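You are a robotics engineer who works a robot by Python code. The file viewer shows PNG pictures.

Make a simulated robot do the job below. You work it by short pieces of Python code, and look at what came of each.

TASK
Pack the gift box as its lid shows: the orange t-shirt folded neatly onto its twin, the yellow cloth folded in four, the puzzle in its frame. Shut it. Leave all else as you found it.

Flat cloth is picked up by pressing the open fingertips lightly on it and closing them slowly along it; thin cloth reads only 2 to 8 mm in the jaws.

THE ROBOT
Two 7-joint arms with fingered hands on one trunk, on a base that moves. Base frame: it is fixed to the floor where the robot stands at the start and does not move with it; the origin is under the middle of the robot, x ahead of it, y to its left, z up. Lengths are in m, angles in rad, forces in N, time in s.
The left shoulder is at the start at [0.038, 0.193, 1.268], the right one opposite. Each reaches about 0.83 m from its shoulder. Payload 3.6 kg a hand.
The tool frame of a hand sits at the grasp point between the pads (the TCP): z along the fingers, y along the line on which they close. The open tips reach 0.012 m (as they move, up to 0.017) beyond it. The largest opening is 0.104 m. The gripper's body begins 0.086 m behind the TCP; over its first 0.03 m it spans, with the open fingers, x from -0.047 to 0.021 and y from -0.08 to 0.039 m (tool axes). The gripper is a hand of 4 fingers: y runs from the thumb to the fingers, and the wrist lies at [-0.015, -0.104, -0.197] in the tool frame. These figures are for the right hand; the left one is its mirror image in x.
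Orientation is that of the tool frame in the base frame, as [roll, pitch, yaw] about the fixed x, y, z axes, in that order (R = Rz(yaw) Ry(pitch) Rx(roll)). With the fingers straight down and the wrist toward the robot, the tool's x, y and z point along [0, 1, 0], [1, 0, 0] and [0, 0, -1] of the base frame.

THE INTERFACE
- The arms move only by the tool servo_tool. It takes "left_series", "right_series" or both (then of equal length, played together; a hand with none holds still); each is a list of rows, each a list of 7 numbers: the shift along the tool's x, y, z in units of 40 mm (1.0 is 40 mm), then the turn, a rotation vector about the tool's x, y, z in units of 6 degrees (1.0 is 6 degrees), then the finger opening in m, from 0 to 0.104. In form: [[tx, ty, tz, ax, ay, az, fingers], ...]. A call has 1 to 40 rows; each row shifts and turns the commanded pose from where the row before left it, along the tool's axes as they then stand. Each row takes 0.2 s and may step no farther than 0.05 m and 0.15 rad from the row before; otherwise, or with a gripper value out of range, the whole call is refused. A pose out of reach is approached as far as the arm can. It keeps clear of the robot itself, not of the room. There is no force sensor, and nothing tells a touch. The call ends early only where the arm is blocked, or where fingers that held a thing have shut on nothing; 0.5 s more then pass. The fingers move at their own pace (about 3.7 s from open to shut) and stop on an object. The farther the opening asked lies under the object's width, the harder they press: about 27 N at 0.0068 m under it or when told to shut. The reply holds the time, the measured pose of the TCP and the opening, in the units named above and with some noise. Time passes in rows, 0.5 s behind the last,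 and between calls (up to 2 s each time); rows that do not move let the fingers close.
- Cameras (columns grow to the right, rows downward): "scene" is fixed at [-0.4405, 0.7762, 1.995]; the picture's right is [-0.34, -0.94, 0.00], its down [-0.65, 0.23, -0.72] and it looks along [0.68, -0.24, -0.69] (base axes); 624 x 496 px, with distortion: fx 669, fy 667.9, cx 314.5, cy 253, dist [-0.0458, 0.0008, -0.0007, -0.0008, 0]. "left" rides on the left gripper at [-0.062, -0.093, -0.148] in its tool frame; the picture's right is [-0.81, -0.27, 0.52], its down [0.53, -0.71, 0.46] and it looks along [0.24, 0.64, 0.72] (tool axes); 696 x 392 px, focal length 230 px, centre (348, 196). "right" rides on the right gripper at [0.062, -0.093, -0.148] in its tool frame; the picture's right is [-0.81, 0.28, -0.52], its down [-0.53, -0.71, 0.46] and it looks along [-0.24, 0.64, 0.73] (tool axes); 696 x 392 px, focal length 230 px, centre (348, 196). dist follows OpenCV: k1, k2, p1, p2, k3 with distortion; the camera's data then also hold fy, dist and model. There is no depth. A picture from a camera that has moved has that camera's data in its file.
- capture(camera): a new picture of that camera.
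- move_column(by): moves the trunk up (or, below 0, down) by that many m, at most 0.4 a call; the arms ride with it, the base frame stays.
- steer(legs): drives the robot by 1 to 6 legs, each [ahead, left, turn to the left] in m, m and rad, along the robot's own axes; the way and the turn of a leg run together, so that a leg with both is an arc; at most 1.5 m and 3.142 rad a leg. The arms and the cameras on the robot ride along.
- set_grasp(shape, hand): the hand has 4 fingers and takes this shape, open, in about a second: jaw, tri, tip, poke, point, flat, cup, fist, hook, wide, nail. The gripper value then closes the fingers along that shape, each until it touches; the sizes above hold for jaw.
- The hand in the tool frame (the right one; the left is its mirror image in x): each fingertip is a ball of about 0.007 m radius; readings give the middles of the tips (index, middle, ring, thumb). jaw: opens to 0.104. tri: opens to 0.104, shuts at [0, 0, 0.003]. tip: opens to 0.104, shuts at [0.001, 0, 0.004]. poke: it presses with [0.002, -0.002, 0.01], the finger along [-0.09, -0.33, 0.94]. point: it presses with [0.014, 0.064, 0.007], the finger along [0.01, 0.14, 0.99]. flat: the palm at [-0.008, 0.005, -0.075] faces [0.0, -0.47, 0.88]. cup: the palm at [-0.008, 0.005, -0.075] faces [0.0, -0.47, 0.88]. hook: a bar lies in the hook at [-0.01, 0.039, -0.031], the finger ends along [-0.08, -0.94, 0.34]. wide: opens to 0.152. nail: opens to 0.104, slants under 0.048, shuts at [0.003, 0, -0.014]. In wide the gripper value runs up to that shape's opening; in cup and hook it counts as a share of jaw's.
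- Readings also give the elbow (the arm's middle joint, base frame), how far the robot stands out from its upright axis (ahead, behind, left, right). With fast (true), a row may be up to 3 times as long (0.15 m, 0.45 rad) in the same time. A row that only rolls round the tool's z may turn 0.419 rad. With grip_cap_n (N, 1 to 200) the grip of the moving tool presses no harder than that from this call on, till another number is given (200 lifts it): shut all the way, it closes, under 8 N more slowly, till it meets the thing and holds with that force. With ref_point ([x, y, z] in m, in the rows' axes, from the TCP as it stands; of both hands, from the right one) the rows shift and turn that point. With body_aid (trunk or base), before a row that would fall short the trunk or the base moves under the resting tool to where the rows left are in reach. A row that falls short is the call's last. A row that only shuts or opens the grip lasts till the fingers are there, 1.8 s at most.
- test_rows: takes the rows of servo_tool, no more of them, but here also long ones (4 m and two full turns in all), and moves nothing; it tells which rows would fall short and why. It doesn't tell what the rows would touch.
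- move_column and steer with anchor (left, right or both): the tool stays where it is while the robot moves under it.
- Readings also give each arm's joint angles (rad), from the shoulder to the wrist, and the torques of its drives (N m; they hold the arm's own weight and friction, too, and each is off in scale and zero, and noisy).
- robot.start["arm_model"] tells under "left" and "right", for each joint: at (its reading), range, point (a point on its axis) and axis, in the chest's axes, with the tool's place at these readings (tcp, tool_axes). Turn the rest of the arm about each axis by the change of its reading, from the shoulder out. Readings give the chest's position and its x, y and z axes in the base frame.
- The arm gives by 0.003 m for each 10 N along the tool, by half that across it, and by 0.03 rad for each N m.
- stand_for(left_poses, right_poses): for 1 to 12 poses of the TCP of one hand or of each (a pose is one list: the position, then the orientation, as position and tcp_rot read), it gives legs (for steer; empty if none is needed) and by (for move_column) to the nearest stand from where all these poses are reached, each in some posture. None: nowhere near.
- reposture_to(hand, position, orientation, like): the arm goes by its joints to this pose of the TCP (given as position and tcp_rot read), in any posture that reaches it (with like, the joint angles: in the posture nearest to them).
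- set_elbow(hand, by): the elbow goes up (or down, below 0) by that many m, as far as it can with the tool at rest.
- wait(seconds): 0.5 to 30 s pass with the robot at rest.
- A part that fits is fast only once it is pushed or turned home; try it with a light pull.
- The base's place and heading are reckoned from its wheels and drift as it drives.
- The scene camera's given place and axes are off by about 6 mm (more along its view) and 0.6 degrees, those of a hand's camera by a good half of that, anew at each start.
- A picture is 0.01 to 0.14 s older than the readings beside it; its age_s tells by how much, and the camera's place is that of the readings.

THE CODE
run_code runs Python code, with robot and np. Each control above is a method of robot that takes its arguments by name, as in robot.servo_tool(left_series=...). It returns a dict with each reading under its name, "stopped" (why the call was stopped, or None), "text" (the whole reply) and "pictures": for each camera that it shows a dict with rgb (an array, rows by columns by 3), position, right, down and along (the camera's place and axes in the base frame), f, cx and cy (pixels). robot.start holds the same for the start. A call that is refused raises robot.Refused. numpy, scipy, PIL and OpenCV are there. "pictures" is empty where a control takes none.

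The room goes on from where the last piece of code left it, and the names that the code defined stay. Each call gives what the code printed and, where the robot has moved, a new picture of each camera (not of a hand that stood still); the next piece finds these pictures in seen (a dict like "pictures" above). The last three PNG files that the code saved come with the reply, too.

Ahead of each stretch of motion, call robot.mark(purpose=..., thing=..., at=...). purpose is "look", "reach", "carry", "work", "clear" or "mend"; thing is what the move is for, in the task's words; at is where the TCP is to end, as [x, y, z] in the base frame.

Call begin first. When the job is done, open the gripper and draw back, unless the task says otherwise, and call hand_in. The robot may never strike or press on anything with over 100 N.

Request:
begin()

```text
The code runs in /workdir/runs/start0.
t: 0.0
left_position: [0.3455, 0.2389, 0.9457]
left_tcp_rot: [3.142, 0.002, 1.571]
left_width: 0.1037
left_shape: jaw
left_fingertips: [[-0.0059, 0.0585, 0.0034], [0.0101, 0.0579, 0.0032], [0.0278, 0.0598, -0.0005], [0.0, -0.0587, 0.0022]]
left_joint angles: [0.084, 0.489, 0.075, 2.498, 0.374, -1.595, 0.344]
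left_joint torques: [2.42, 7.13, 3.14, 4.16, -0.09, 0.62, 0.04]
left_elbow: [0.009, 0.341, 0.993]
right_position: [0.3555, -0.0087, 0.9487]
right_tcp_rot: [-3.142, 0.003, 1.569]
right_width: 0.1037
right_shape: jaw
right_fingertips: [[0.0056, 0.058, 0.0021], [-0.0113, 0.0588, 0.0047], [-0.0276, 0.0587, 0.0004], [0.0001, -0.0596, 0.0019]]
right_joint angles: [0.496, 0.115, -0.792, 2.302, -0.251, -1.899, 0.688]
right_joint torques: [6.27, -3.94, 1.24, 5.26, -0.34, 0.48, 0.26]
right_elbow: [0.12, -0.208, 0.966]
trunk travel left (down, up): [-0.491, 0.045]
robot x, y, heading: [0.0008, 0.0014, 0.001]
stands out: [0.43, 0.26, 0.41, 0.28]
chest position: [0.0189, 0.0, 1.2735]
chest axes: [[0.9567, 0.0, -0.291], [0.0, 1.0, 0.0], [0.291, 0.0, 0.9567]]
at 0 s; pictures: scene, right, left
```

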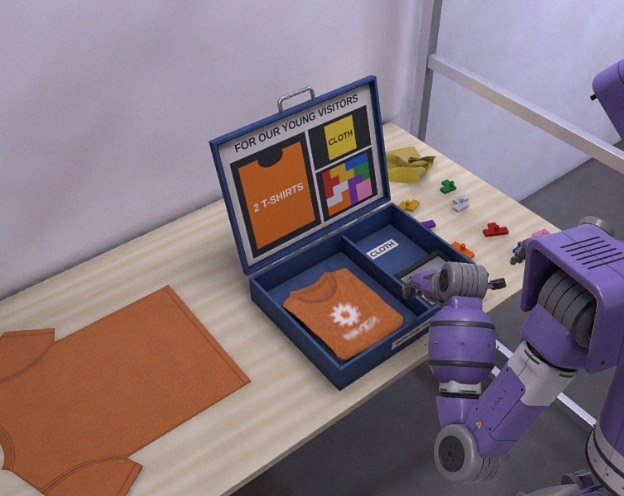

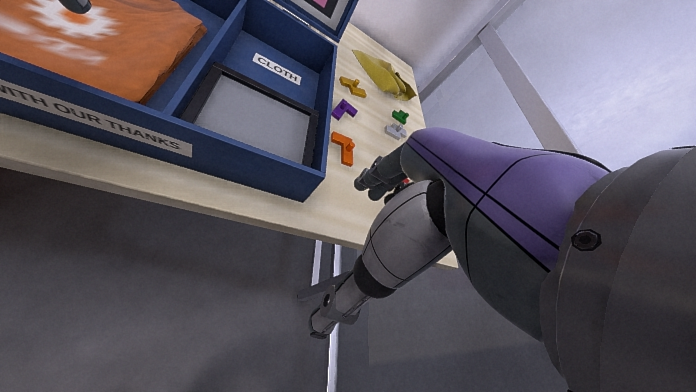

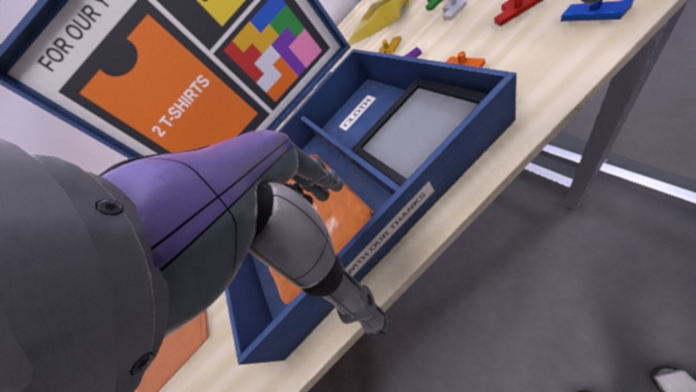

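```python
import numpy as np, cv2, os
from PIL import Image
print(robot.start.keys())
for k,v in robot.start['pictures'].items():
    print(k,{a:(b if a!='rgb' else b.shape) for a,b in v.items()})
print(robot.start['arm_model'])
print(robot.start['text'])
def save(img,name,s=1):
    im=Image.fromarray(np.asarray(img).astype(np.uint8))
    if s!=1: im=im.resize((int(im.width*s),int(im.height*s)),Image.LANCZOS)
    im.save(name)
P0=robot.start['pictures']
save(P0['scene']['rgb'],'a.png',2.5)
save(P0['left']['rgb'],'b.png',2)
save(P0['right']['rgb'],'c.png',2)
print([m for m in dir(robot) if not m.startswith('_')])
```

```text
dict_keys(['stopped', 'text', 't', 'left_position', 'left_tcp_rot', 'left_width', 'left_shape', 'left_fingertips', 'left_joint angles', 'left_joint torques', 'left_elbow', 'right_position', 'right_tcp_rot', 'right_width', 'right_shape', 'right_fingertips', 'right_joint angles', 'right_joint torques', 'right_elbow', 'trunk travel left (down, up)', 'robot x, y, heading', 'stands out', 'chest position', 'chest axes', 'pictures', 'arm_model'])
scene {'position': array([-0.4405,  0.7762,  1.995 ]), 'right': array([-0.3361, -0.9418,  0.    ]), 'down': array([-0.649 ,  0.2316, -0.7247]), 'along': array([ 0.6825, -0.2435, -0.6891]), 'f': 669.0, 'cx': 314.5, 'cy': 253.0, 'fy': 667.9, 'dist': array([-0.0458,  0.0008, -0.0007, -0.0008,  0.    ]), 'model': 'radial', 'age_s': 0.025, 'rgb': (496, 624, 3)}
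right {'position': array([0.263 , 0.0532, 1.0958]), 'right': array([ 0.273 , -0.8096,  0.5196]), 'down': array([-0.7143, -0.5325, -0.4541]), 'along': array([ 0.6443, -0.2473, -0.7238]), 'f': 229.9, 'cx': 348.0, 'cy': 196.0, 'age_s': 0.046, 'rgb': (392, 696, 3)}
left {'position': array([0.2524, 0.1771, 1.094 ]), 'right': array([-0.275 , -0.8108, -0.5167]), 'down': array([-0.7126,  0.5326, -0.4568]), 'along': array([ 0.6455,  0.2426, -0.7242]), 'f': 229.9, 'cx': 348.0, 'cy': 196.0, 'age_s': 0.036, 'rgb': (392, 696, 3)}
{'left': {'at': [0.08412, 0.48904, 0.07522, 2.49826, 0.3728, -1.59471, 0.344], 'range': [[-1.15192, 2.96706], [-0.40143, 2.56563], [-2.56563, 2.56563], [0.03491, 2.51327], [-2.86234, 2.86234], [-2.00713, 2.00713], [-3.00197, 3.00197]], 'point': [[0.02, 0.1246, 0.0], [0.02, 0.1926, 0.0], [0.0269, 0.2366, -0.0823], [0.072, 0.3411, -0.271], [0.1457, 0.3199, -0.2122], [0.2505, 0.2541, -0.0603], [0.2949, 0.2541, -0.0927]], 'axis': [[0.0, -1.0, 0.0], [0.9965, 0.0, 0.084], [-0.0741, -0.4698, 0.8796], [0.1143, -0.8803, -0.4605], [-0.5349, 0.3361, -0.7752], [-0.1984, -0.9418, -0.2714], [-0.8082, 0.0006, 0.5889]], 'slides': [False, False, False, False, False, False, False], 'tcp': [0.4078, 0.2389, -0.2186], 'tool_axes': [[-0.0002, 1.0, -0.0012], [0.9567, 0.0005, 0.291], [0.291, -0.0011, -0.9567]]}, 'right': {'at': [0.49602, 0.11467, -0.7922, 2.30296, -0.2515, -1.89892, 0.68766], 'range': [[-1.15192, 2.96706], [-0.40143, 2.56563], [-2.56563, 2.56563], [0.03491, 2.51327], [-2.86234, 2.86234], [-2.00713, 2.00713], [-3.00197, 3.00197]], 'point': [[0.02, -0.1246, 0.0], [0.02, -0.1926, 0.0], [0.0643, -0.2033, -0.0818], [0.1867, -0.2077, -0.2649], [0.2256, -0.1409, -0.2069], [0.2593, -0.0229, -0.0543], [0.3037, -0.0231, -0.0867]], 'axis': [[0.0, -1.0, 0.0], [-0.8795, 0.0, -0.4759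], [0.4728, -0.1144, -0.8737], [0.5878, -0.6977, 0.4095], [0.1722, 0.6025, 0.7793], [0.3726, -0.7722, 0.5146], [0.8077, -0.0032, -0.5896]], 'slides': [False, False, False, False, False, False, False], 'tcp': [0.4165, -0.0086, -0.2128], 'tool_axes': [[0.0021, 1.0, -0.0025], [0.9569, -0.0013, 0.2903], [0.2903, -0.003, -0.9569]]}}
t: 0.0
left_position: [0.3455, 0.2389, 0.9457]
left_tcp_rot: [3.142, 0.002, 1.571]
left_width: 0.1037
left_shape: jaw
left_fingertips: [[-0.0059, 0.0585, 0.0034], [0.0101, 0.0579, 0.0032], [0.0278, 0.0598, -0.0005], [0.0, -0.0587, 0.0022]]
left_joint angles: [0.084, 0.489, 0.075, 2.498, 0.374, -1.595, 0.344]
left_joint torques: [2.42, 7.13, 3.14, 4.16, -0.09, 0.62, 0.04]
left_elbow: [0.009, 0.341, 0.993]
right_position: [0.3555, -0.0087, 0.9487]
right_tcp_rot: [-3.142, 0.003, 1.569]
right_width: 0.1037
right_shape: jaw
right_fingertips: [[0.0056, 0.058, 0.0021], [-0.0113, 0.0588, 0.0047], [-0.0276, 0.0587, 0.0004], [0.0001, -0.0596, 0.0019]]
right_joint angles: [0.496, 0.115, -0.792, 2.302, -0.251, -1.899, 0.688]
right_joint torques: [6.27, -3.94, 1.24, 5.26, -0.34, 0.48, 0.26]
right_elbow: [0.12, -0.208, 0.966]
trunk travel left (down, up): [-0.491, 0.045]
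robot x, y, heading: [0.0008, 0.0014, 0.001]
stands out: [0.43, 0.26, 0.41, 0.28]
chest position: [0.0189, 0.0, 1.2735]
chest axes: [[0.9567, 0.0, -0.291], [0.0, 1.0, 0.0], [0.291, 0.0, 0.9567]]
['Refused', 'start']
at 0 s; pictures: a.png, b.png, c.png
```

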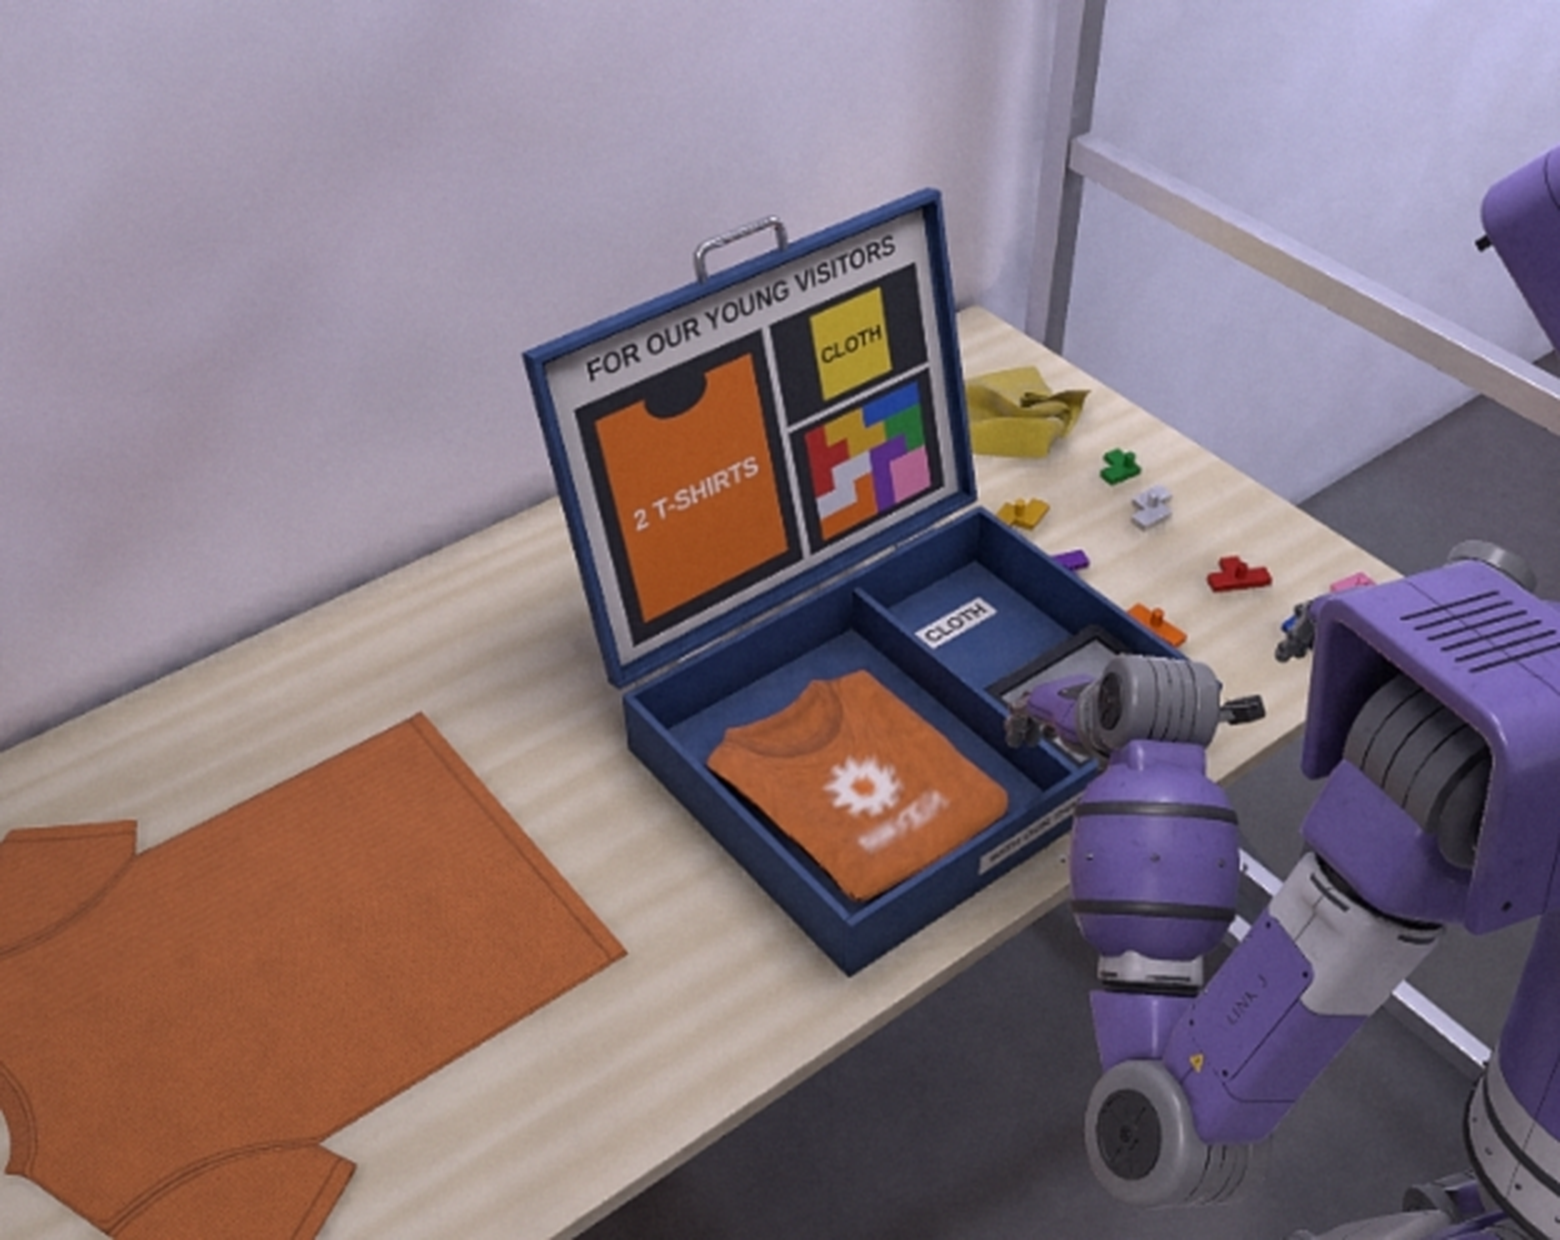

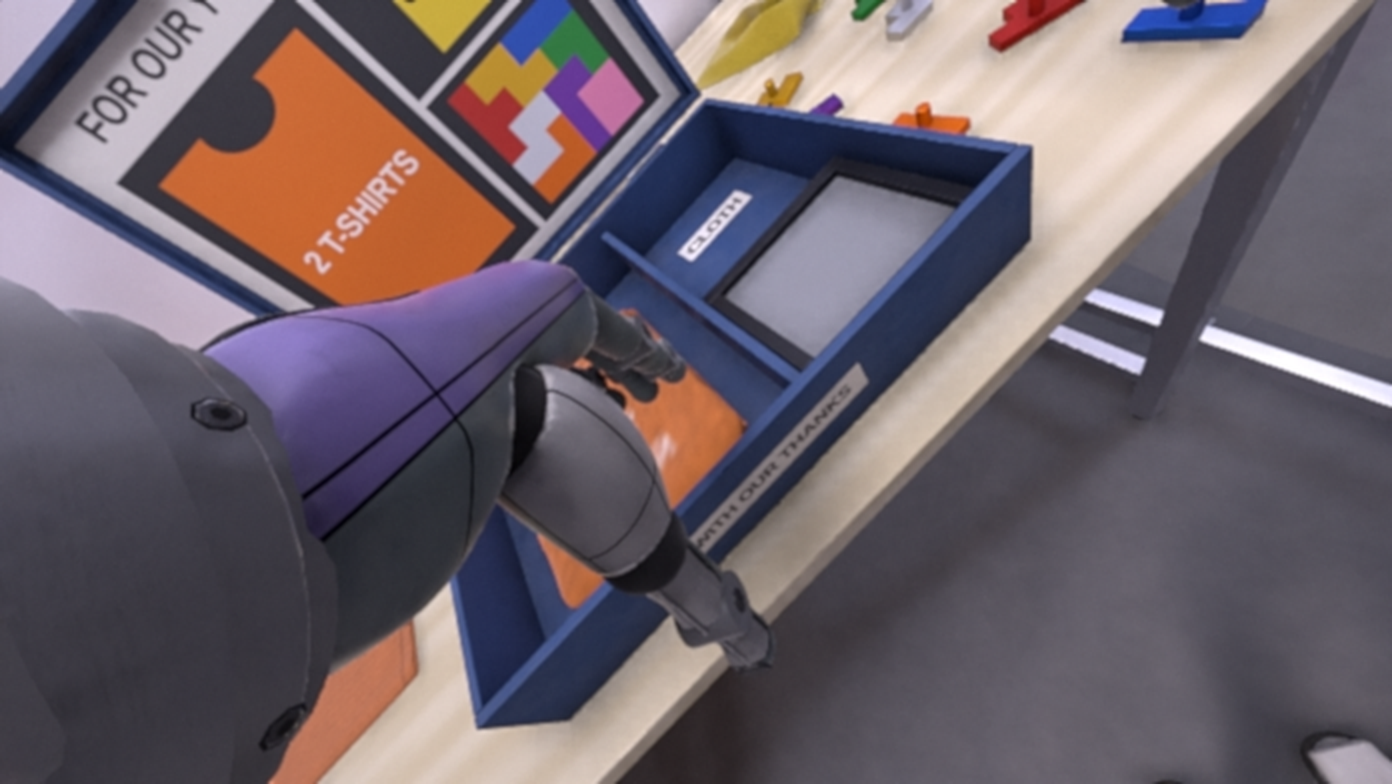

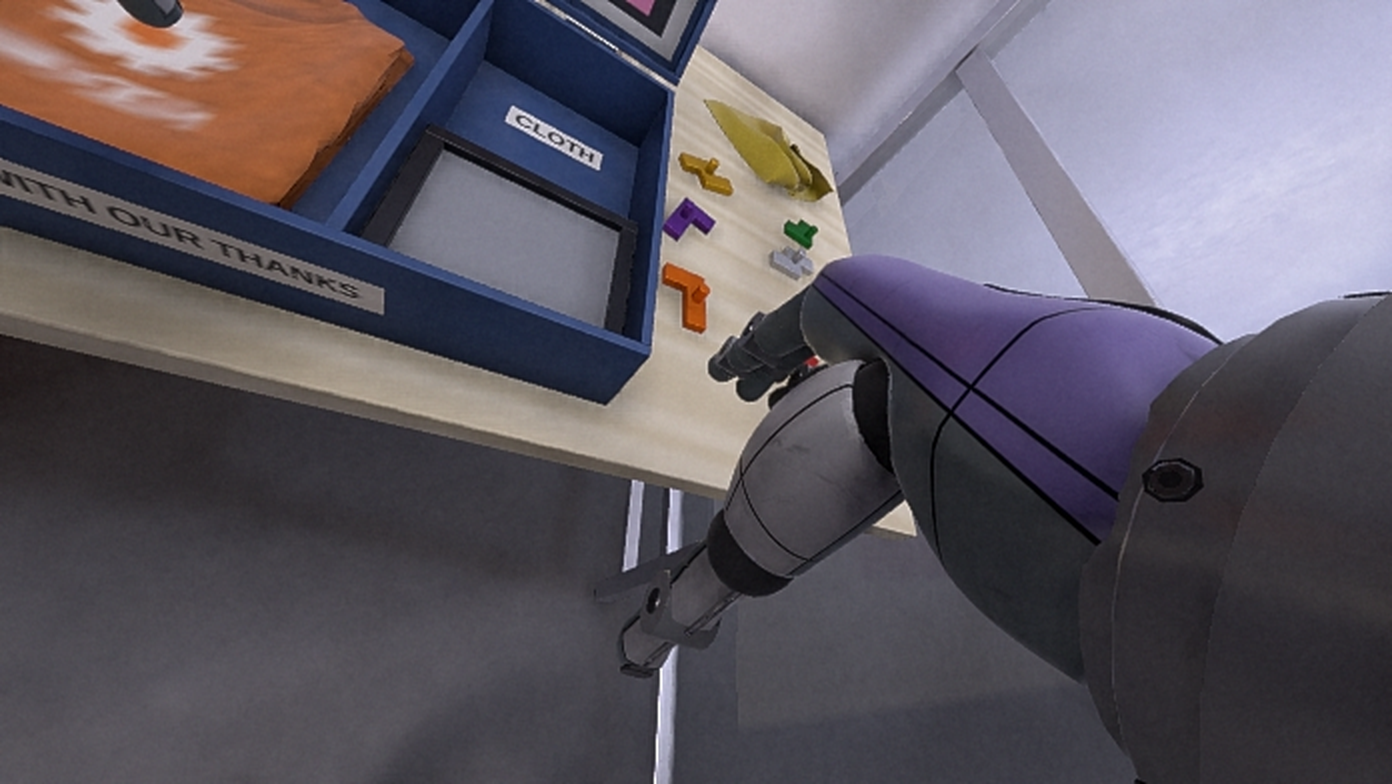

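```python
from scipy.spatial.transform import Rotation as Rot
from scipy.optimize import least_squares
np.set_printoptions(precision=4,suppress=True,linewidth=160)
def camR(c):
    R=np.array([c['right'],c['down'],c['along']],float)
    U,S,Vt=np.linalg.svd(R); return U@Vt
def camK(c): return np.array([[c['f'],0,c['cx']],[0,c.get('fy',c['f']),c['cy']],[0,0,1.]])
def camD(c): return np.array(c.get('dist',np.zeros(5)),float)
def proj(c,P):
    P=np.atleast_2d(np.array(P,float)); Q=(P-c['position'])@camR(c).T
    x=Q[:,0]/Q[:,2]; y=Q[:,1]/Q[:,2]; k1,k2,p1,p2,k3=camD(c)
    r2=x*x+y*y; g=1+k1*r2+k2*r2**2+k3*r2**3
    xd=x*g+2*p1*x*y+p2*(r2+2*x*x); yd=y*g+p1*(r2+2*y*y)+2*p2*x*y
    K=camK(c); return np.stack([K[0,0]*xd+K[0,2],K[1,1]*yd+K[1,2]],1)
def ray(c,uv):
    uv=np.atleast_2d(np.array(uv,float))
    n=cv2.undistortPoints(uv.reshape(-1,1,2),camK(c),camD(c)).reshape(-1,2)
    d=np.c_[n,np.ones(len(n))]@camR(c); return d/np.linalg.norm(d,axis=1,keepdims=True)
def onz(c,uv,z):
    d=ray(c,uv); t=(z-c['position'][2])/d[:,2]; return c['position']+d*t[:,None]
def tri(obs):
    A=np.zeros((3,3));b=np.zeros(3)
    for c,uv in obs:
        d=ray(c,uv)[0]; M=np.eye(3)-np.outer(d,d); A+=M; b+=M@c['position']
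    p0=np.linalg.solve(A,b)
    r=least_squares(lambda p:np.concatenate([proj(c,p)[0]-np.array(uv) for c,uv in obs]),p0)
    return r.x,r.fun
def crop(c,box,s,name,grid=None):
    x0,y0,x1,y1=box; img=c['rgb'] if isinstance(c,dict) else c
    im=cv2.resize(np.ascontiguousarray(img[y0:y1,x0:x1]),None,fx=s,fy=s,interpolation=cv2.INTER_CUBIC)
    if grid:
        for x in range((x0//grid+1)*grid,x1,grid):
            X=int((x-x0+.5)*s); cv2.line(im,(X,0),(X,8),(255,255,0),1); cv2.putText(im,str(x),(X-12,20),0,.4,(255,255,0),1)
            for y in range((y0//grid+1)*grid,y1,grid):
                Y=int((y-y0+.5)*s); cv2.circle(im,(X,Y),1,(255,255,0),-1)
        for y in range((y0//grid+1)*grid,y1,grid):
            Y=int((y-y0+.5)*s); cv2.line(im,(0,Y),(8,Y),(255,255,0),1); cv2.putText(im,str(y),(10,Y+4),0,.4,(255,255,0),1)
    if name: save(im,name)
    return im
def ortho(c,z,xr,yr,res=0.001,name=None,grid=0.05):
    # picture up = +x, picture left = +y
    xs=np.arange(xr[1],xr[0],-res); ys=np.arange(yr[1],yr[0],-res)
    X,Y=np.meshgrid(xs,ys,indexing='ij'); P=np.stack([X.ravel(),Y.ravel(),np.full(X.size,z)],1)
    uv=proj(c,P); dep=(P-c['position'])@c['along']; uv[dep<0.01]=-10
    im=cv2.remap(c['rgb'],uv[:,0].reshape(X.shape).astype(np.float32),uv[:,1].reshape(X.shape).astype(np.float32),cv2.INTER_CUBIC)
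    if grid:
        im=im.copy()
        gx=np.arange(np.ceil(xr[0]/grid)*grid,xr[1],grid); gy=np.arange(np.ceil(yr[0]/grid)*grid,yr[1],grid)
        for x in gx:
            r=int(round((xr[1]-x)/res)); cv2.putText(im,'%.2f'%x,(2,r+4),0,.4,(0,255,255),1)
            for y in gy:
                q=int(round((yr[1]-y)/res)); cv2.drawMarker(im,(q,r),(0,255,255),cv2.MARKER_CROSS,5,1)
        for y in gy:
            q=int(round((yr[1]-y)/res)); cv2.putText(im,'%.2f'%y,(q-16,12),0,.4,(0,255,255),1)
    if name: save(im,name)
    return im
S0,L0,R0=P0['scene'],P0['left'],P0['right']
h=lambda p,s:(np.array(p,float)+.5)/s-.5
pts={
'boxFRtop':[(L0,h((1031,148),2)),(R0,h((648,354),2))],
'boxFRbot':[(L0,h((1030,240),2)),(R0,h((607,403),2))],
'boxFLtop':[(L0,h((478,726),2)),(S0,h((851,922),2.5))],
'boxFLbot':[(L0,h((570,719),2)),(S0,h((850,975),2.5))],
'boxBRtop':[(L0,h((704,99),2)),(R0,h((675,90),2)),(S0,h((982,506),2.5))],
'frameBL':[(L0,h((705,299),2)),(R0,h((430,125),2)),(S0,h((986,689),2.5))],
'frameBR':[(L0,h((835,157),2)),(R0,h((636,222),2)),(S0,h((1096,624),2.5))],
'labelTL':[(L0,h((679,253),2)),(R0,h((512,106),2)),(S0,h((915,632),2.5))],
'labelBR':[(L0,h((751,197),2)),(R0,h((600,170),2)),(S0,h((997,612),2.5))],
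'hemnear':[(L0,h((417,675),2)),(S0,h((627,954),2.5))],
'tableBR':[(R0,h((825,134),2)),(S0,h((975,305),2.5))],
'orangeknob':[(L0,h((922,106),2)),(R0,h((703,291),2)),(S0,h((1158,612),2.5))],
}
for k,o in pts.items(): print(k,*tri(o))
crop(S0,(300,130,420,240),10,'a.png',10)
```

```text
boxFRtop [0.4596 0.0189 0.8792] [-0.2694 -0.3525 -0.2524  0.4502]
boxFRbot [0.4614 0.0178 0.8055] [-0.4116 -0.5701 -0.3644  0.7156]
boxFLtop [0.3219 0.4477 0.8782] [-0.2293 -0.255   0.2888  0.5425]
boxFLbot [0.3214 0.4469 0.8044] [-0.1457 -0.1383  0.1752  0.2629]
boxBRtop [0.781  0.1221 0.8817] [ 0.5185 -0.7538 -1.7145  0.3792  0.0303 -1.2384]
frameBL [0.5485 0.2217 0.8545] [-0.4588 -0.9398 -0.0905  0.215  -0.0804  1.1798]
frameBR [0.601  0.075  0.8526] [-0.8232 -0.2357 -0.3961  0.8119  0.568  -0.4963]
labelTL [0.6911 0.2328 0.8106] [-0.1194 -0.5561 -0.547   0.444  -0.0935 -0.268 ]
labelBR [0.6945 0.138  0.8093] [ 0.0397 -0.4226 -1.0964  0.6827  0.0112 -1.1486]
hemnear [0.408  0.6202 0.8053] [ 0.3291  0.4455 -0.2346 -0.6159]
tableBR [ 1.2461 -0.0918  0.8072] [-2.5072 -0.0851  1.4898 -1.5783]
orangeknob [ 0.6171 -0.0089  0.8275] [ 0.1275  0.961   0.7076 -0.7855  0.7403 -0.1326]
at 0 s; pictures: a.png
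```

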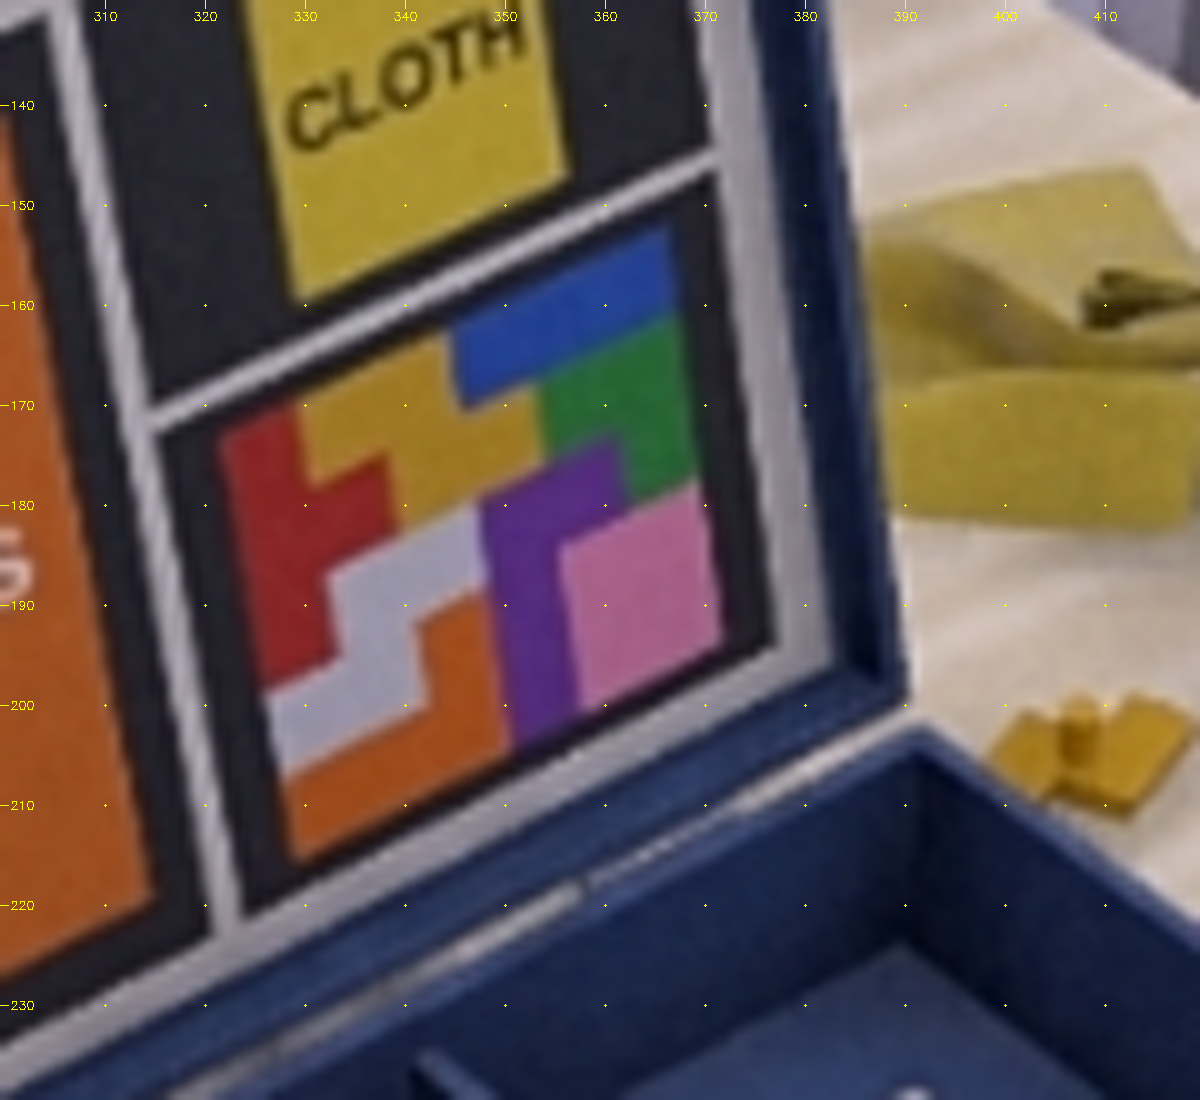

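```python
src=np.float32([[321.3,173.2],[366,152],[371.7,193.3],[328.7,215.5]])
dst=np.float32([[100,100],[700,100],[700,600],[100,600]])
H=cv2.getPerspectiveTransform(src,dst)
save(cv2.warpPerspective(S0['rgb'],H,(800,700),flags=cv2.INTER_CUBIC),'a.png')
ortho(S0,0.805,(0.0,1.35),(-0.5,1.35),0.00125,'b.png',0.1)
ortho(R0,0.812,(0.4,1.3),(-0.45,0.3),0.001,'c.png',0.05);
```

```text
at 0 s; pictures: a.png, b.png, c.png
```

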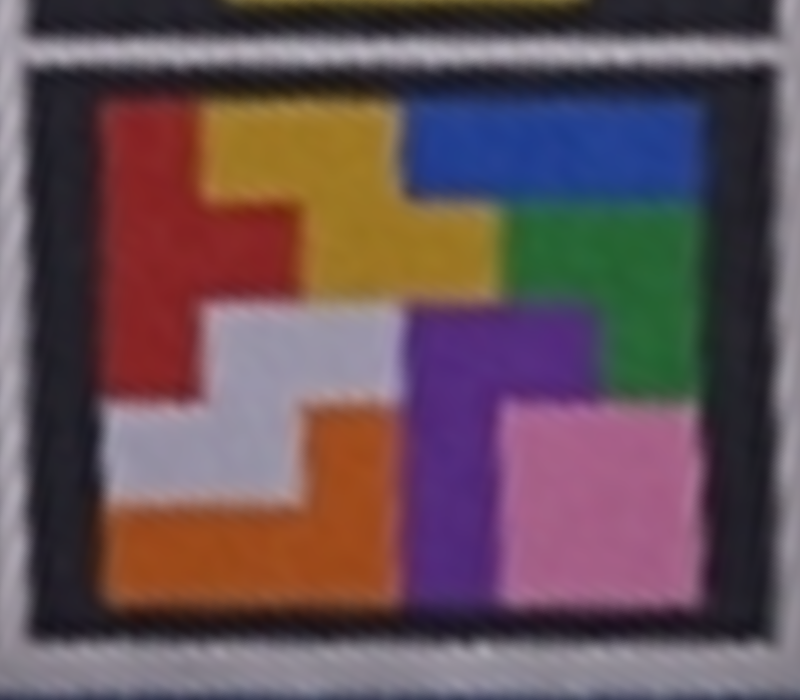

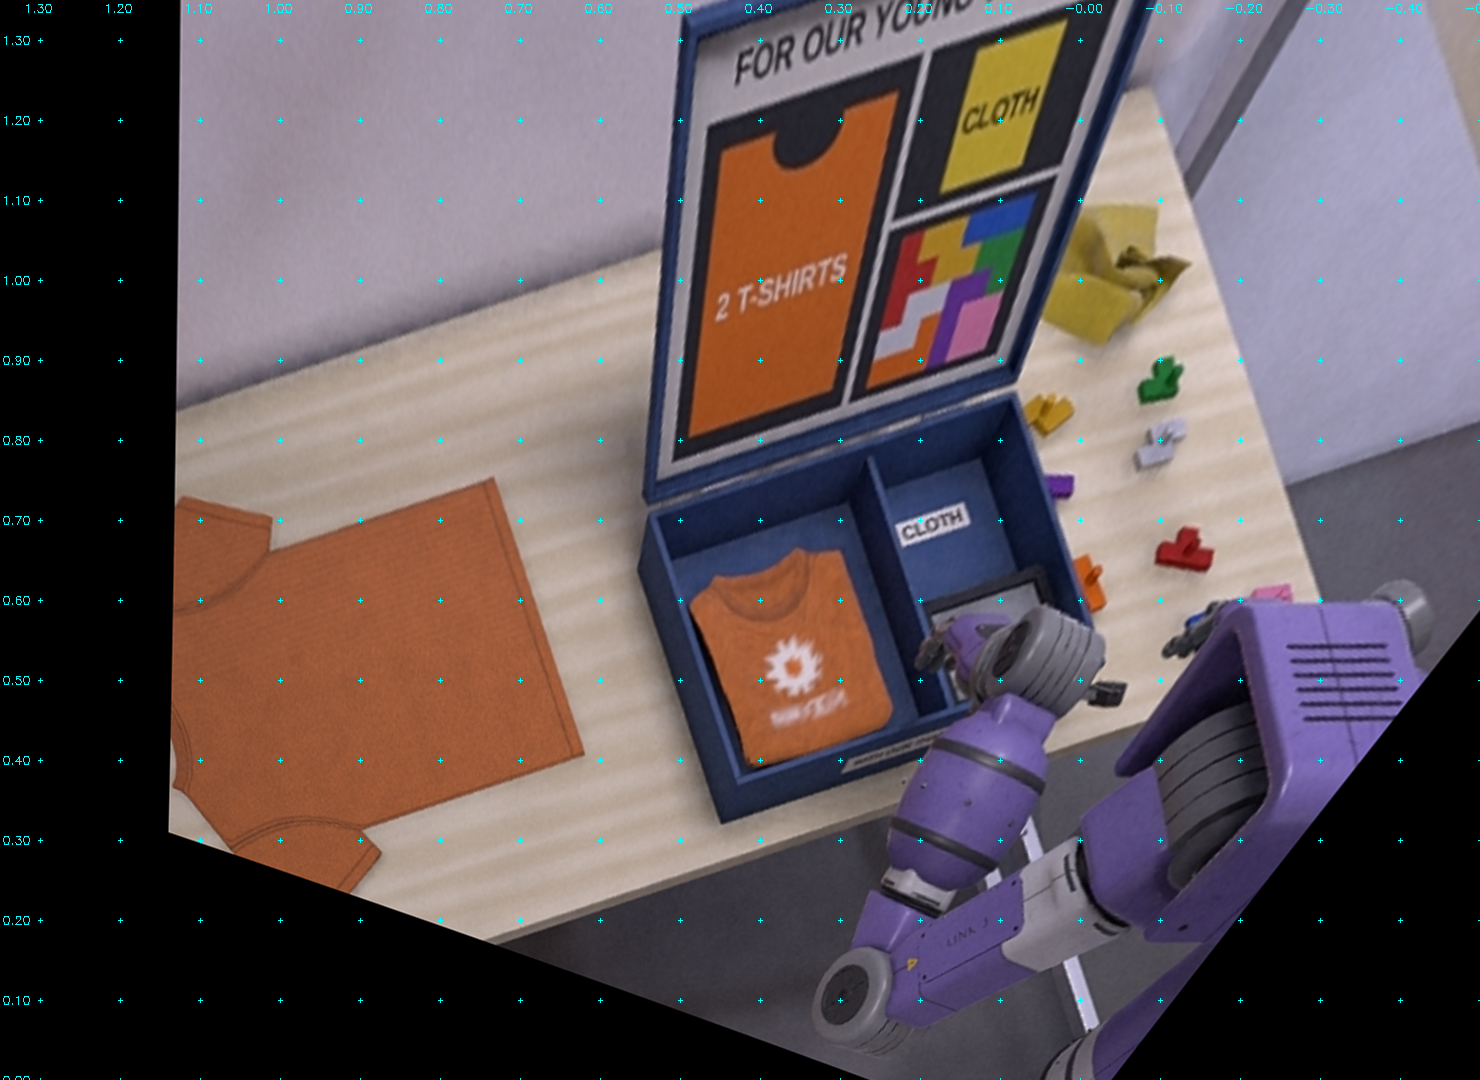

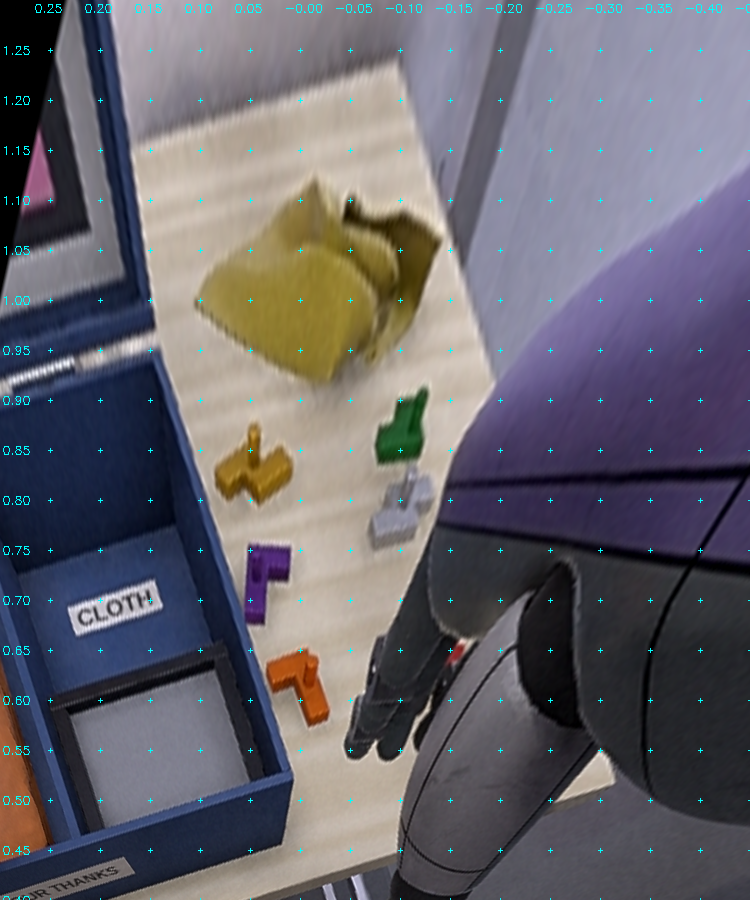

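```python
TH=np.radians(17.8)
RT=Rot.from_euler('z',TH).as_matrix()
def B(u,v=None,z=None):
    p=np.array(u,float) if v is None else np.array([u,v,z],float)
    return p@RT.T
def T(p): return np.array(p,float)@RT
def orthoT(c,z,ur,vr,res=0.001,name=None,grid=0.05,pts=None):
    xs=np.arange(ur[1],ur[0],-res); ys=np.arange(vr[1],vr[0],-res)
    X,Y=np.meshgrid(xs,ys,indexing='ij'); P=B(np.stack([X.ravel(),Y.ravel(),np.full(X.size,z)],1))
    dep=(P-c['position'])@c['along']; uv=proj(c,P); uv[dep<0.01]=-10
    im=cv2.remap(c['rgb'],uv[:,0].reshape(X.shape).astype(np.float32),uv[:,1].reshape(X.shape).astype(np.float32),cv2.INTER_CUBIC)
    if grid:
        gx=np.arange(np.ceil(ur[0]/grid)*grid,ur[1],grid); gy=np.arange(np.ceil(vr[0]/grid)*grid,vr[1],grid)
        for x in gx:
            r=int(round((ur[1]-x)/res)); cv2.putText(im,'%.2f'%x,(2,r+4),0,.4,(0,255,255),1)
            for y in gy:
                q=int(round((vr[1]-y)/res)); cv2.drawMarker(im,(q,r),(0,255,255),cv2.MARKER_CROSS,5,1)
        for y in gy:
            q=int(round((vr[1]-y)/res)); cv2.putText(im,'%.2f'%y,(q-16,12),0,.4,(0,255,255),1)
    if pts is not None:
        for p in pts: cv2.circle(im,(int(round((vr[1]-p[1])/res)),int(round((ur[1]-p[0])/res))),3,(255,0,255),1)
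    if name: save(im,name)
    return im
orthoT(S0,0.806,(0.35,1.2),(-0.5,1.05),0.001,'a.png')
for k,o in {'twinBR':[(R0,h((403,45),2)),(S0,h((866,670),2.5))],'twinFL':[(L0,h((572,607),2)),(S0,h((858,899),2.5))],
 'lidTL':[(L0,h((0,100),2)),(S0,h((523,354),2.5))],'picTL':[(L0,h((118,183),2)),(S0,h((574,409),2.5))],
 'shirtpicBR':[(L0,h((516,227),2)),(S0,h((789,549),2.5))],'puzBR':[(L0,h((644,99),2)),(S0,h((930,484),2.5)),(R0,h((648,15),2))],
 'divF':[(L0,h((796,380),2)),(R0,h((332,224),2))],'divB':[(L0,h((604,235),2)),(S0,h((857,589),2.5))],
 'greyBL':[(L0,h((725,296),2)),(R0,h((444,149),2))],'greyBR':[(L0,h((838,174),2)),(R0,h((619,233),2))]}.items():
    p,r=tri(o); print(k,T(p),r)
orthoT(S0,0.835,(0.4,0.82),(-0.15,0.38),0.0005,'b.png')
def Rdown(yaw=0,tilt=0,roll=0):
    # table frame: fingers down, wrist toward robot; tilt>0 points the fingers away from the wrist side
    R=np.array([[0,1,0],[1,0,0],[0,0,-1.]]).T
    return Rot.from_euler('z',yaw,degrees=True).as_matrix()@Rot.from_euler('y',-tilt,degrees=True).as_matrix()@Rot.from_euler('x',roll,degrees=True).as_matrix()@R
def pose6(p,R): return list(map(float,B(p)))+list(map(float,Rot.from_matrix(RT@R).as_euler('xyz')))
for tilt in (0,20):
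  r=robot.stand_for(left_poses=[pose6([1.02,0.84,0.815],Rdown(0,tilt)),pose6([0.68,0.84,0.83],Rdown(0,tilt))],right_poses=[pose6([0.93,0.485,0.815],Rdown(0,tilt)),pose6([0.77,0.485,0.83],Rdown(0,tilt))])
  print(r)
r=robot.stand_for(left_poses=[pose6([0.5,0.84,0.815],Rdown()),pose6([0.84,0.84,0.83],Rdown())],right_poses=[pose6([0.59,0.485,0.815],Rdown()),pose6([0.75,0.485,0.83],Rdown())])
print(r)
```

```text
twinBR [0.7057 0.0953 0.827 ] [-0.3816  0.343   0.0019 -0.7782]
twinFL [0.4922 0.2802 0.8241] [ 0.2621  0.3147 -0.2616 -0.554 ]
lidTL [0.901  0.3104 1.2087] [ -0.5946   7.5227   5.8236 -10.3742]
picTL [0.8671 0.3008 1.1425] [-0.0121  0.7797  0.4942 -1.0398]
shirtpicBR [0.8084 0.1124 0.9228] [ 0.0167  0.3205  0.1462 -0.3779]
puzBR [ 0.8106 -0.0756  0.915 ] [-0.4003  0.2892  0.7539 -1.1986 -0.6336  0.4112]
divF [0.4623 0.0532 0.8659] [-1.5151 -2.0488 -1.01    1.9041]
divB [0.7711 0.0544 0.865 ] [ 0.0302  0.3784  0.1573 -0.4478]
greyBL [0.5803 0.0313 0.8484] [-0.3154 -0.389  -0.226   0.3655]
greyBR [ 0.5807 -0.1011  0.8483] [ 0.1036  0.1254  0.0892 -0.1402]
{'stopped': None, 'text': 'legs: [[0.225, 0.525, 0.0], [0.0, 0.0, 0.262]]\nby: -0.2', 'legs': [[0.225, 0.525, 0.0], [0.0, 0.0, 0.262]], 'by': -0.2, 'pictures': {}}
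{'stopped': None, 'text': 'legs: [[0.225, 0.525, 0.0]]\nby: -0.1', 'legs': [[0.225, 0.525, 0.0]], 'by': -0.1, 'pictures': {}}
{'stopped': None, 'text': 'legs: [[0.15, 0.525, 0.0]]\nby: 0.0', 'legs': [[0.15, 0.525, 0.0]], 'by': 0.0, 'pictures': {}}
at 0 s; pictures: scene, a.png, b.png
```

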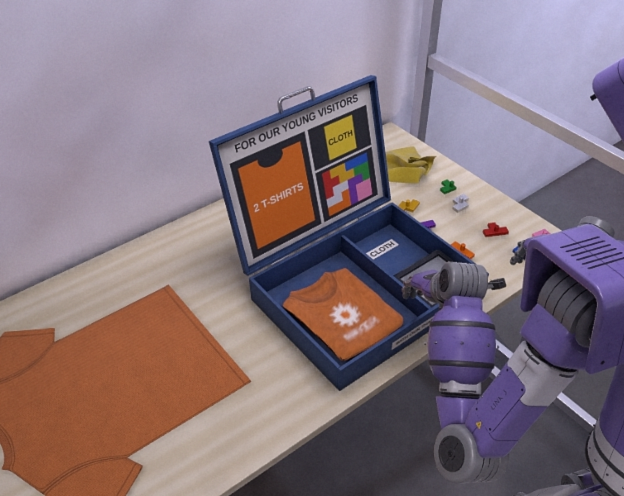

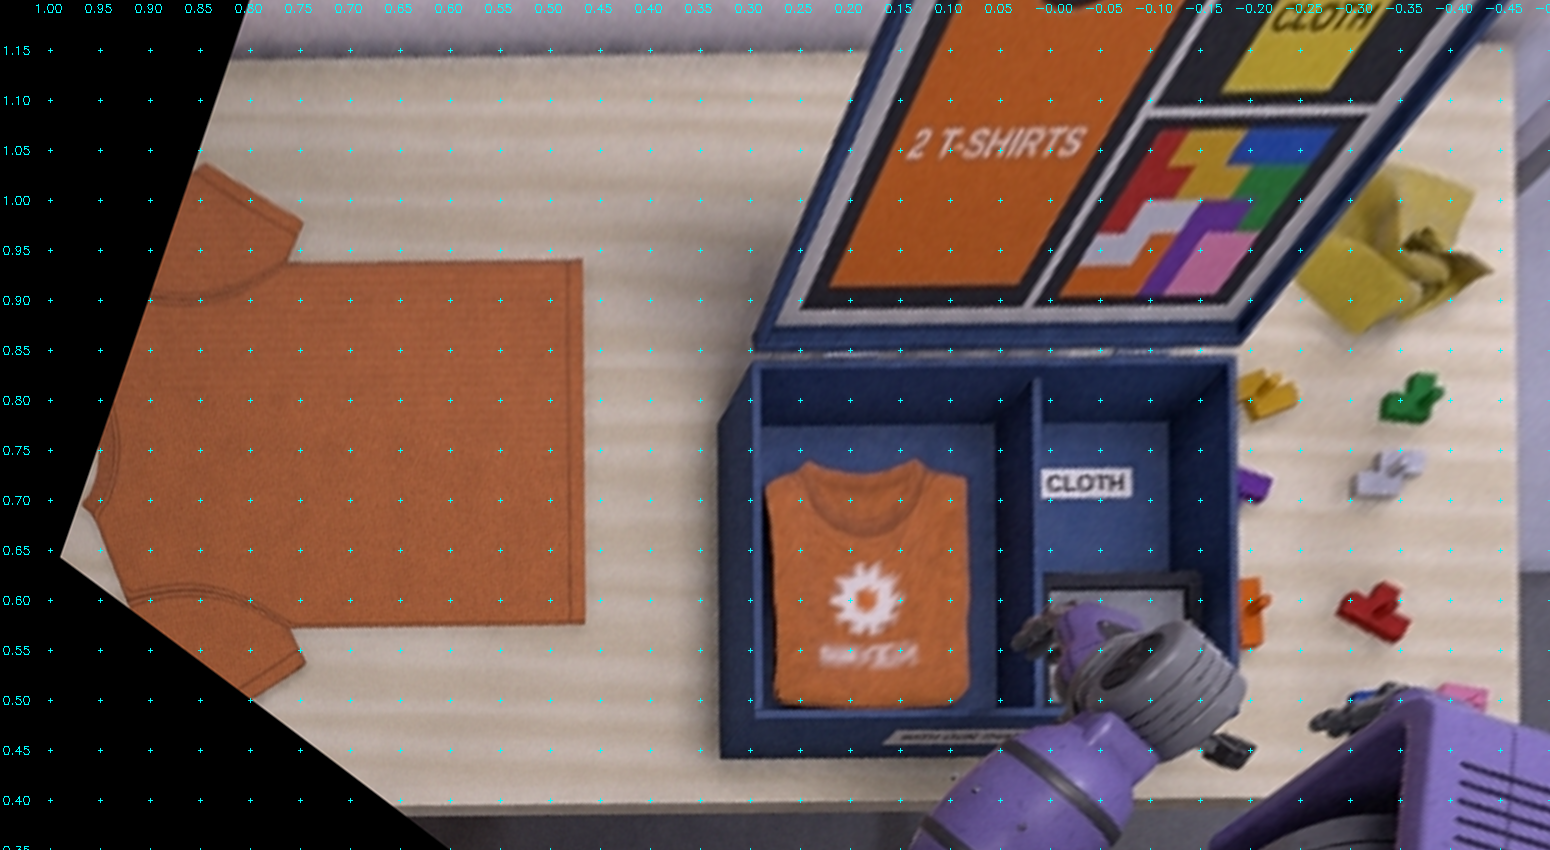

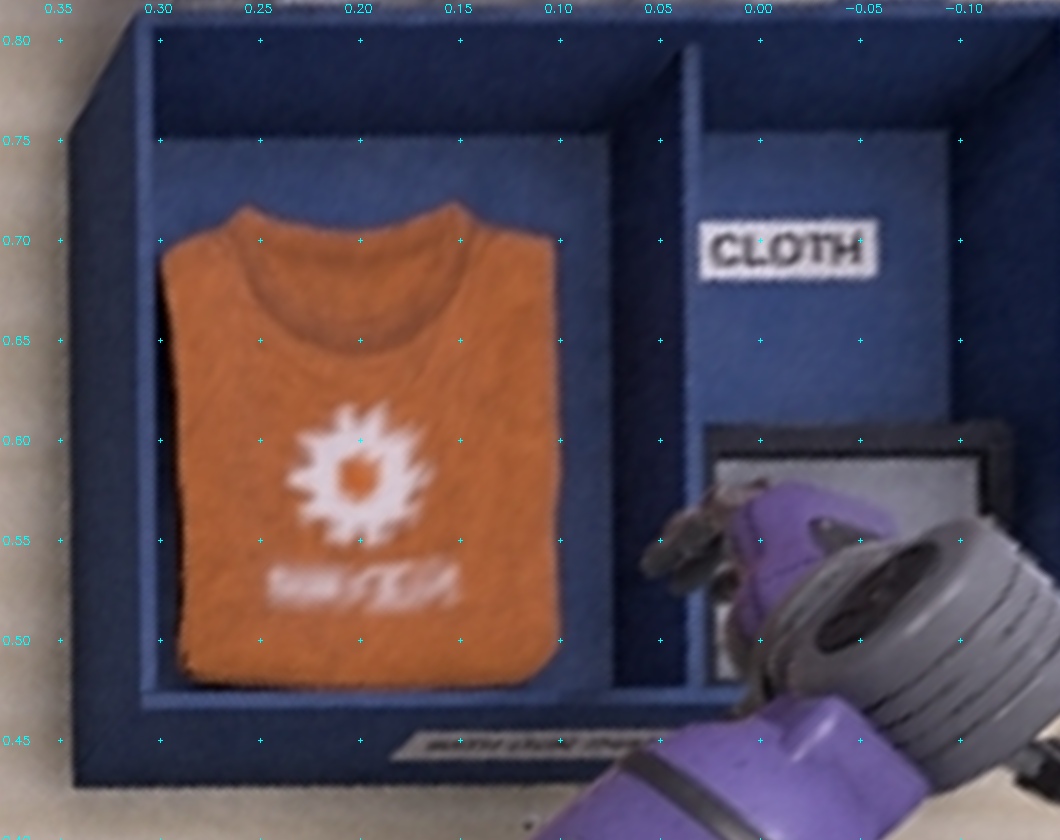

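```python
def p6(p,R): return list(map(float,p))+list(map(float,Rot.from_matrix(R).as_euler('xyz')))
for tilt in (0,20,35):
  for d in (0.65,0.7,0.75,0.8,0.85,0.9,0.95):
    r=robot.stand_for(left_poses=[p6([d,0.19,0.815],Rdown(0,tilt))])
    print(tilt,d,r.get('legs'),r.get('by'))
print(onz(L0,h((1310,745),2),0.15),onz(L0,h((1310,745),2),0.3),onz(L0,h((1143,417),2),0),T(onz(L0,h((1143,417),2),0)))
```

```text
0 0.65 [] -0.2
0 0.7 [[0.075, 0.0, 0.0]] -0.1
0 0.75 [[0.15, 0.0, 0.0]] -0.1
0 0.8 [[0.15, 0.0, 0.0]] -0.2
0 0.85 [[0.225, 0.0, 0.0]] -0.1
0 0.9 [[0.3, 0.0, 0.0]] -0.1
0 0.95 [[0.3, 0.0, 0.0]] -0.2
20 0.65 [] -0.1
20 0.7 [] -0.2
20 0.75 [[0.075, 0.0, 0.0]] -0.1
20 0.8 [[0.075, 0.0, 0.0]] -0.2
20 0.85 [[0.15, 0.0, 0.0]] -0.2
20 0.9 [[0.225, 0.0, 0.0]] -0.1
20 0.95 [[0.225, 0.0, 0.0]] -0.2
35 0.65 [] -0.1
35 0.7 [] -0.2
35 0.75 [[0.075, 0.0, 0.0]] -0.1
35 0.8 [[0.075, 0.0, 0.0]] -0.2
35 0.85 [[0.075, 0.0, 0.0]] -0.3
35 0.9 [[0.225, 0.0, 0.0]] -0.1
35 0.95 [[0.225, 0.0, 0.0]] -0.2
[[ 0.1092 -0.0536  0.15  ]] [[ 0.1319 -0.0169  0.3   ]] [[ 0.5504 -0.2748  0.    ]] [[ 0.4401 -0.4299  0.    ]]
at 0 s; pictures: scene
```

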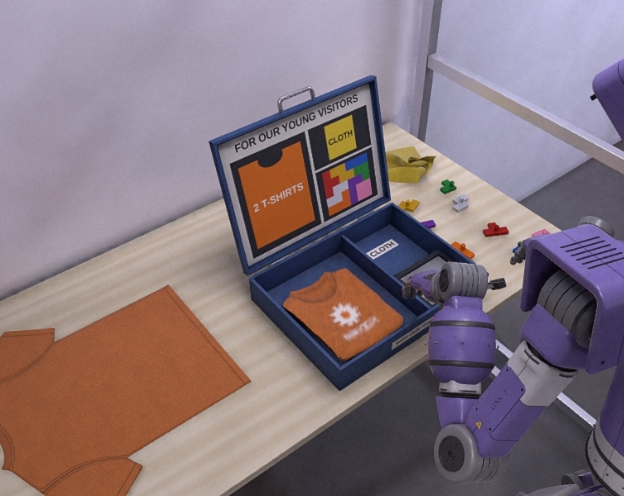

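```python
for z in (0.0,0.2,0.4,0.6):
    print(z,'L',onz(L0,[[348,391],[500,391],[695,391],[655,372],[695,330]],z)[:,:2].round(2).tolist())
    print(z,'R',onz(R0,[[0,391],[150,391],[348,391]],z)[:,:2].round(2).tolist())
im=np.full((800,1000,3),60,np.uint8); im[:496,:624]=S0['rgb']
for z in np.arange(0,1.7,0.1):
    for x,c in ((0,(255,255,0)),(0.1,(0,255,0)),(0.2,(255,0,0))):
        p=proj(S0,[x,0,z])[0]; cv2.circle(im,tuple(map(int,p)),2,c,-1)
        if x==0: cv2.putText(im,'%.1f'%z,(int(p[0])+3,int(p[1])),0,.3,c,1)
save(im[30:620,380:780],'a.png',2)
crop(L0,(560,300,696,392),6,'b.png');
```

```text
0.0 L [[0.29, 0.86], [0.15, 0.3], [0.04, -0.13], [0.09, -0.09], [0.14, -0.24]]
0.0 R [[0.05, 0.36], [0.12, 0.05], [0.3, -0.64]]
0.2 L [[0.29, 0.74], [0.17, 0.27], [0.08, -0.07], [0.12, -0.04], [0.16, -0.16]]
0.2 R [[0.09, 0.3], [0.15, 0.05], [0.29, -0.51]]
0.4 L [[0.28, 0.61], [0.19, 0.25], [0.12, -0.02], [0.15, 0.01], [0.18, -0.09]]
0.4 R [[0.13, 0.25], [0.18, 0.05], [0.29, -0.39]]
0.6 L [[0.27, 0.49], [0.2, 0.23], [0.15, 0.04], [0.18, 0.06], [0.2, -0.01]]
0.6 R [[0.16, 0.19], [0.2, 0.05], [0.28, -0.26]]
at 0 s; pictures: a.png, b.png
```

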